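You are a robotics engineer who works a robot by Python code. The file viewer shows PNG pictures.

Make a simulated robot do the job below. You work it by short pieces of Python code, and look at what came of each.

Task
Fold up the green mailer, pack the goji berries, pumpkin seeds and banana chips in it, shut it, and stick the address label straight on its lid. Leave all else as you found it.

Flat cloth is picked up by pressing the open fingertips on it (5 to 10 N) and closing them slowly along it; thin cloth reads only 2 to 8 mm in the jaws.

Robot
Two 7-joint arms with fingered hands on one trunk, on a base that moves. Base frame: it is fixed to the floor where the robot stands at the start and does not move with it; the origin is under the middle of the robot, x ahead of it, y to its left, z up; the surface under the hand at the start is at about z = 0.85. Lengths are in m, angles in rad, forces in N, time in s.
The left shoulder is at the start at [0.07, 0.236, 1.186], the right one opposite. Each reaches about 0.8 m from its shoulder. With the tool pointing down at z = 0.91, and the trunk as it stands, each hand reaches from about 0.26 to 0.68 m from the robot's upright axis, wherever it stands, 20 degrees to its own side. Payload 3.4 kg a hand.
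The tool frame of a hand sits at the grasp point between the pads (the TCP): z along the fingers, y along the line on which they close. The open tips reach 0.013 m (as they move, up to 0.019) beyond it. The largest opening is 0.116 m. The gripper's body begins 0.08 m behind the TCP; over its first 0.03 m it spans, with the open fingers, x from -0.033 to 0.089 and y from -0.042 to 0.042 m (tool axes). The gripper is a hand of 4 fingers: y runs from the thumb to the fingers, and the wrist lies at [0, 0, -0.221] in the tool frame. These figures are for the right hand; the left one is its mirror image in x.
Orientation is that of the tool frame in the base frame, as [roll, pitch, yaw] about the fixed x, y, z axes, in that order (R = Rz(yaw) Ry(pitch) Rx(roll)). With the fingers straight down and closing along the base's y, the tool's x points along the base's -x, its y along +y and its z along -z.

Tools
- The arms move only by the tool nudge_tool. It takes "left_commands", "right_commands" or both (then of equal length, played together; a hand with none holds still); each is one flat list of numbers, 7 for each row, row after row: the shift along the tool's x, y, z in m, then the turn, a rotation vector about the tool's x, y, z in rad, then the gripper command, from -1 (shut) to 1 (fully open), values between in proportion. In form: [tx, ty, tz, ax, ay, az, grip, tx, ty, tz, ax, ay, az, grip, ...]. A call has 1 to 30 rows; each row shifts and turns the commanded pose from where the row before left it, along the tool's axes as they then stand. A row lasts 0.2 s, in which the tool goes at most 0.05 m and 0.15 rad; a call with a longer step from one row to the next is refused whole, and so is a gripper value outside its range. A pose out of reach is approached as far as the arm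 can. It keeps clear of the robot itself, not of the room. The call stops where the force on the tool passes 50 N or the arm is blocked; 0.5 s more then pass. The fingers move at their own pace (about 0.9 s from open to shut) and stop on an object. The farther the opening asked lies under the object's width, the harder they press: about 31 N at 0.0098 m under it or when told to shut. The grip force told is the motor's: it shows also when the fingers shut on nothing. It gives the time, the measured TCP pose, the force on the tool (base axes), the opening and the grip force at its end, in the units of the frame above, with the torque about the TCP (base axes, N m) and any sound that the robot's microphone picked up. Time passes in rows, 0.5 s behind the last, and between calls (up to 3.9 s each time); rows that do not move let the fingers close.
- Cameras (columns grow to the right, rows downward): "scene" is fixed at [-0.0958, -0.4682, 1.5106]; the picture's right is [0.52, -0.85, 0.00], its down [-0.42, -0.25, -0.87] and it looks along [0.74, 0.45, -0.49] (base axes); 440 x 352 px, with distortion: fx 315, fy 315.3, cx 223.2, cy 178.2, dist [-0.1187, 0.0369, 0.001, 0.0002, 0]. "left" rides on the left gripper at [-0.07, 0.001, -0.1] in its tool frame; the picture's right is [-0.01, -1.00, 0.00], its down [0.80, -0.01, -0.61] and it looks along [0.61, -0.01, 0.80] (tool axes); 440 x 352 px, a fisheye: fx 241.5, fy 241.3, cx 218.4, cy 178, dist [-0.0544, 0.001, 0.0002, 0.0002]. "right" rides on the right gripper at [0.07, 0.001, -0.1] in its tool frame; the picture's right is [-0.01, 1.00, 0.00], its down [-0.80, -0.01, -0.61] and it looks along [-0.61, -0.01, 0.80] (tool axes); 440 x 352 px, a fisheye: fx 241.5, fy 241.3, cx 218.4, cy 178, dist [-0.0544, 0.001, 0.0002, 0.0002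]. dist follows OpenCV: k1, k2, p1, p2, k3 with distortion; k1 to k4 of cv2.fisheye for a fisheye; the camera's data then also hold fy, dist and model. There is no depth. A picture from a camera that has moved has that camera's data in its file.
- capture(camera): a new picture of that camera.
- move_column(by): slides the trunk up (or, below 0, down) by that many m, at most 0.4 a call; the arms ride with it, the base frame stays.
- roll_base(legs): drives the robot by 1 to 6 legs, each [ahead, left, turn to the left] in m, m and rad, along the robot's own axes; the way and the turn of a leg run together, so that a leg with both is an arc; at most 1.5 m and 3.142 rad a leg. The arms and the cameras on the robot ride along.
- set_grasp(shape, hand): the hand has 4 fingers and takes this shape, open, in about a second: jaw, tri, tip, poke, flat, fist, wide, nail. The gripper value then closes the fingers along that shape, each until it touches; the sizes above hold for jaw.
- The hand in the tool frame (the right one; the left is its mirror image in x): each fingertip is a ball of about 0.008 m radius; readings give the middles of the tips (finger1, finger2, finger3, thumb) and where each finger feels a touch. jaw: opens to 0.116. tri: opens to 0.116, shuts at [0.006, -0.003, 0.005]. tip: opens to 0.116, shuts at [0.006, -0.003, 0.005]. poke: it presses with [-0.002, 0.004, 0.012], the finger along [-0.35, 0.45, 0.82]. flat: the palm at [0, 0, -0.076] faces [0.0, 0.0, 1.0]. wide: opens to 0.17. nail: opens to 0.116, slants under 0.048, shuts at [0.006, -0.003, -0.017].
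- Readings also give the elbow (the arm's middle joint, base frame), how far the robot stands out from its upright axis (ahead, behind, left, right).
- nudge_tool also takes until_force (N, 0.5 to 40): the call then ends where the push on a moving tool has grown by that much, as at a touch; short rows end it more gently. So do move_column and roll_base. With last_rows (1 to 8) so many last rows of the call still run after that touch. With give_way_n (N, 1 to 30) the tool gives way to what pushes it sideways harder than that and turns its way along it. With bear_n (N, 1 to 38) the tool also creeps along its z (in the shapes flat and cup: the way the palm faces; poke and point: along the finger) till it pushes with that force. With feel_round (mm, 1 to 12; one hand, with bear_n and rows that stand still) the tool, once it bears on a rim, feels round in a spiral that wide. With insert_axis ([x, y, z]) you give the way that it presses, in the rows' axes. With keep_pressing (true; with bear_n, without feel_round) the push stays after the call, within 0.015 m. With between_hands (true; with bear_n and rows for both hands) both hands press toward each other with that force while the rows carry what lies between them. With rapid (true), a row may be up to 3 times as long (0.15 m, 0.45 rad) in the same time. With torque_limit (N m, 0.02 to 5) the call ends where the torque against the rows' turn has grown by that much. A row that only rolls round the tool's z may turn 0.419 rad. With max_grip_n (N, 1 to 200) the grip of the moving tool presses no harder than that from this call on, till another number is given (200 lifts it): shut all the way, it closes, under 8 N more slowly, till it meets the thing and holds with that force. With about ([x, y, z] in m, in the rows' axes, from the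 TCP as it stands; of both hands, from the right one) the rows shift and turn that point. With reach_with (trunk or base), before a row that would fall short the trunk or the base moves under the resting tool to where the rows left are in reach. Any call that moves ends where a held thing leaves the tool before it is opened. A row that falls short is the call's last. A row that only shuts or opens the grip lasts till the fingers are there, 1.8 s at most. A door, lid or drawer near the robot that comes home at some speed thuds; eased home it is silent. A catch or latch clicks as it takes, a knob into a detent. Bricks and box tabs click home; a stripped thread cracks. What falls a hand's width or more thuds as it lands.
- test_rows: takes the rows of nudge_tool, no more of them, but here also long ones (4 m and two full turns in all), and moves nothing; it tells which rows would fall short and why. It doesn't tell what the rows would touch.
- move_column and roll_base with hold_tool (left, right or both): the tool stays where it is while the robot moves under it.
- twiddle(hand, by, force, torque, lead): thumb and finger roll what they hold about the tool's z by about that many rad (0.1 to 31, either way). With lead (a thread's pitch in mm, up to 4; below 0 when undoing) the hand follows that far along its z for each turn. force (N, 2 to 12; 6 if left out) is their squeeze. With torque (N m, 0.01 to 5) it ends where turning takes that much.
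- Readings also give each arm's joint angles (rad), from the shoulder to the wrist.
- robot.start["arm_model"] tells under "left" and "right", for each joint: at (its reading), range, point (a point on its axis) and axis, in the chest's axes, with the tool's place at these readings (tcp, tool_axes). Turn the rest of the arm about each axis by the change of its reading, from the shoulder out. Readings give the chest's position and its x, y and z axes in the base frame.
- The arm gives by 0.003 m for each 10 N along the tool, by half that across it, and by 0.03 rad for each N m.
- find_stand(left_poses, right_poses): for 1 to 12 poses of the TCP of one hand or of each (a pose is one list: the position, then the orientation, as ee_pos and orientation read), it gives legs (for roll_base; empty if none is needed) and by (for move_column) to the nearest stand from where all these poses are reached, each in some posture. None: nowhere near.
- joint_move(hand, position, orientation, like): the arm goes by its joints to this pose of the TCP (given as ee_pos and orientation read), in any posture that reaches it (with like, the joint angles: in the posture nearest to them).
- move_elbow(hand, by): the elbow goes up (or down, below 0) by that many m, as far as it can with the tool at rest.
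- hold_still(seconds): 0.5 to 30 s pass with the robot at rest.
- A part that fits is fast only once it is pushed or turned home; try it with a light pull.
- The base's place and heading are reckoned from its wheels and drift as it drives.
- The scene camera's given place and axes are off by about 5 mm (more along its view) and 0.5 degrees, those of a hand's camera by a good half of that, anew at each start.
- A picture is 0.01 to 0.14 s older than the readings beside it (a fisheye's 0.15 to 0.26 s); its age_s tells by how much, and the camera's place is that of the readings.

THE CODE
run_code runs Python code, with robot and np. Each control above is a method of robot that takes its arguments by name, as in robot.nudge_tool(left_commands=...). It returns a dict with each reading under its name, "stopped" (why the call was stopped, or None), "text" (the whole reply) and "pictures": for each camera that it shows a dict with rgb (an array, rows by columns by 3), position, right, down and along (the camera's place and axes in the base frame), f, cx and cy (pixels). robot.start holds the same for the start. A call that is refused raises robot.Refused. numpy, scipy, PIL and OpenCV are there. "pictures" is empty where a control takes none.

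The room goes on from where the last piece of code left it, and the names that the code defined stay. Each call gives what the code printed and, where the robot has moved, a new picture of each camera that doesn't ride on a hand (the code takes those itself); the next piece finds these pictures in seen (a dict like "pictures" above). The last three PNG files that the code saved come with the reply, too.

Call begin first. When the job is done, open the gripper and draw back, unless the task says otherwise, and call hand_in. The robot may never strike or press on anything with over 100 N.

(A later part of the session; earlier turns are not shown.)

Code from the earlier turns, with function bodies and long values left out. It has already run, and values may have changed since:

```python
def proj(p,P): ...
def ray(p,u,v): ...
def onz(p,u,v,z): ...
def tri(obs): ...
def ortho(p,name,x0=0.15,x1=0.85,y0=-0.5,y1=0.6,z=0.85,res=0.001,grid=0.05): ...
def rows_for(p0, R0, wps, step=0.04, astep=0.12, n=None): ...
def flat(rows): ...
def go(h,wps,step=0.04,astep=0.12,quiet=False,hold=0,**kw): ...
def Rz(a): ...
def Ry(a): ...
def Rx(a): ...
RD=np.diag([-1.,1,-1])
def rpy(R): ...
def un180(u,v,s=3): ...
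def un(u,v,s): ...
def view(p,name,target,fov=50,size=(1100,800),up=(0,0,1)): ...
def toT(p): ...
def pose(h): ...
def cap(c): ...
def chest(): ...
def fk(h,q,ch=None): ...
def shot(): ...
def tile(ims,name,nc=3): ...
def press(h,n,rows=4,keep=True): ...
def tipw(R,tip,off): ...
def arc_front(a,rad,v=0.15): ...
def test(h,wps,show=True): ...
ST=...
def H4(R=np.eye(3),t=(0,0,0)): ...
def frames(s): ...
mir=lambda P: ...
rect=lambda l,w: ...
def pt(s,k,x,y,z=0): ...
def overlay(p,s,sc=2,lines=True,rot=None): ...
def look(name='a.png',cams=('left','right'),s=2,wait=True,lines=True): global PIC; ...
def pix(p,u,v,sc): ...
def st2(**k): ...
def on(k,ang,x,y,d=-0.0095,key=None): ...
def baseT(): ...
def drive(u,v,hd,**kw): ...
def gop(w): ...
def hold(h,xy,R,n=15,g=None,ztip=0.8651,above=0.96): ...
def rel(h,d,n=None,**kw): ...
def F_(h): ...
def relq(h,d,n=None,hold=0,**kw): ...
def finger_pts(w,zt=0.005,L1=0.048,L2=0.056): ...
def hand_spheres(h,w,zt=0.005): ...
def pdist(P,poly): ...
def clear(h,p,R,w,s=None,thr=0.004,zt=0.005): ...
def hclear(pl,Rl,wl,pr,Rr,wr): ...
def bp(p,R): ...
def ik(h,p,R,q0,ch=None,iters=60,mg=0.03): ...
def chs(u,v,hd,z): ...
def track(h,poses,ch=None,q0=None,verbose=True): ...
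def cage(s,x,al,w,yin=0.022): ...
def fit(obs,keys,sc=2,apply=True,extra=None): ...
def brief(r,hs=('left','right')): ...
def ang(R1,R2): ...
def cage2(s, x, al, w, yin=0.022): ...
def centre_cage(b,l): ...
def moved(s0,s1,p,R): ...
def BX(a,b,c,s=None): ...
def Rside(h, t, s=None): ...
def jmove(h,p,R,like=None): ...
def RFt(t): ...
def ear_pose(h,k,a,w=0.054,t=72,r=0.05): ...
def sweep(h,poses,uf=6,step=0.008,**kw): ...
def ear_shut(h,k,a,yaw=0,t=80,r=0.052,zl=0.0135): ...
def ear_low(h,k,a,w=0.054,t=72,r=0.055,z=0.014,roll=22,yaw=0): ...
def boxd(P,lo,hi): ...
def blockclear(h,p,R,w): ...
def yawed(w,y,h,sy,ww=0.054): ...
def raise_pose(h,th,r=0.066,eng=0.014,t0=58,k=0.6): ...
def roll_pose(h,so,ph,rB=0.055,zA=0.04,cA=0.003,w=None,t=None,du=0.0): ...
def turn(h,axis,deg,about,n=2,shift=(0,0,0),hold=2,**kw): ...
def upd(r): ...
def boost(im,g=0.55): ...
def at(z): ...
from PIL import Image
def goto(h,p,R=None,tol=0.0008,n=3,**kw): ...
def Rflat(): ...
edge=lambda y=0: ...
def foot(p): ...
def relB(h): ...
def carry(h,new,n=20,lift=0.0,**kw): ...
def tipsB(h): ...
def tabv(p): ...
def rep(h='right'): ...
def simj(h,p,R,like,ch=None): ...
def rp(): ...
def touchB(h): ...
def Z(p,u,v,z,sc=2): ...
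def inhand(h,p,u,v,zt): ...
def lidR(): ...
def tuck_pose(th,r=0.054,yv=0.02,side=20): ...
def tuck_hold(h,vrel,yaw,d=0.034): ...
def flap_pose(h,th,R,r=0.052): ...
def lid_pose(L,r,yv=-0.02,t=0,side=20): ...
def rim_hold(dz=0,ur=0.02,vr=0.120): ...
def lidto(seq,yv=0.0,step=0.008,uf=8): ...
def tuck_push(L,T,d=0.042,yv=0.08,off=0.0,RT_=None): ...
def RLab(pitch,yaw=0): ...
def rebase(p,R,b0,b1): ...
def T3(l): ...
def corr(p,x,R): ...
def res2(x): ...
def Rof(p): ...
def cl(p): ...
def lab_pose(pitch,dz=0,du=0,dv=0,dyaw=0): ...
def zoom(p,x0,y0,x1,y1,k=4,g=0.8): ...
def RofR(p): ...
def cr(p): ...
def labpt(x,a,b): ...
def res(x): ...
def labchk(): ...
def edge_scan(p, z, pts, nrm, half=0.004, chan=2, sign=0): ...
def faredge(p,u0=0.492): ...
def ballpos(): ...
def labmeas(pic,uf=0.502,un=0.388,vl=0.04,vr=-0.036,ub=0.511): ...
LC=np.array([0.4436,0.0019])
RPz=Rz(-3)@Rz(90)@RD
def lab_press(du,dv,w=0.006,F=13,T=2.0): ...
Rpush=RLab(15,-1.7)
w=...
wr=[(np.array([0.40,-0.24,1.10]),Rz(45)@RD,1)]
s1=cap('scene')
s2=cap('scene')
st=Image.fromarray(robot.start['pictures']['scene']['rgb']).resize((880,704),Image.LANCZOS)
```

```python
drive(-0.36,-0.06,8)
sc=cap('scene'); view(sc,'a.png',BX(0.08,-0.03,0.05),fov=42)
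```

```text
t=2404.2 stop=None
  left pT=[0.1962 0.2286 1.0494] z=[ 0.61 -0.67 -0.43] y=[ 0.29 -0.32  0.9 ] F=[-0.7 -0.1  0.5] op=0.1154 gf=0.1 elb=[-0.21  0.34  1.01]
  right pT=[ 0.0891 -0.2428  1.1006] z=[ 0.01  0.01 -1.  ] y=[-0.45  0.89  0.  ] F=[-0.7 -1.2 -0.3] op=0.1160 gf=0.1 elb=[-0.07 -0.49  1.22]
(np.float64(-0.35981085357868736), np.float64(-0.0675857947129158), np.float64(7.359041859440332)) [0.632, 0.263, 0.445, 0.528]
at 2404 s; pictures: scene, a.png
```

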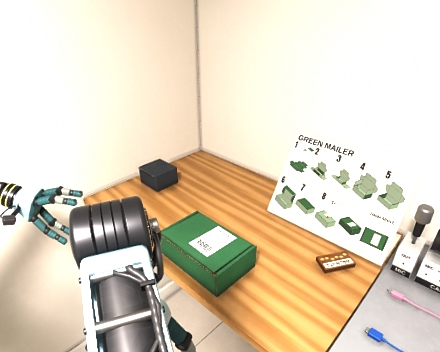

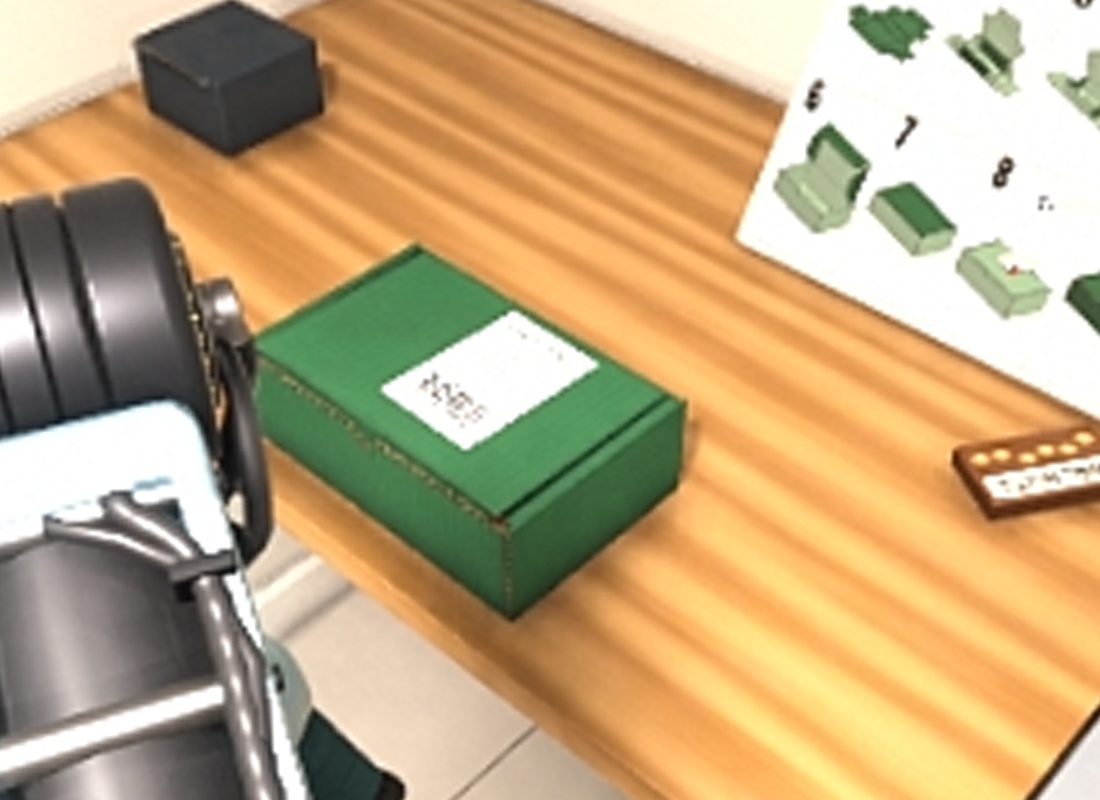

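Request:
hand_in()

```text
Handed in.
```

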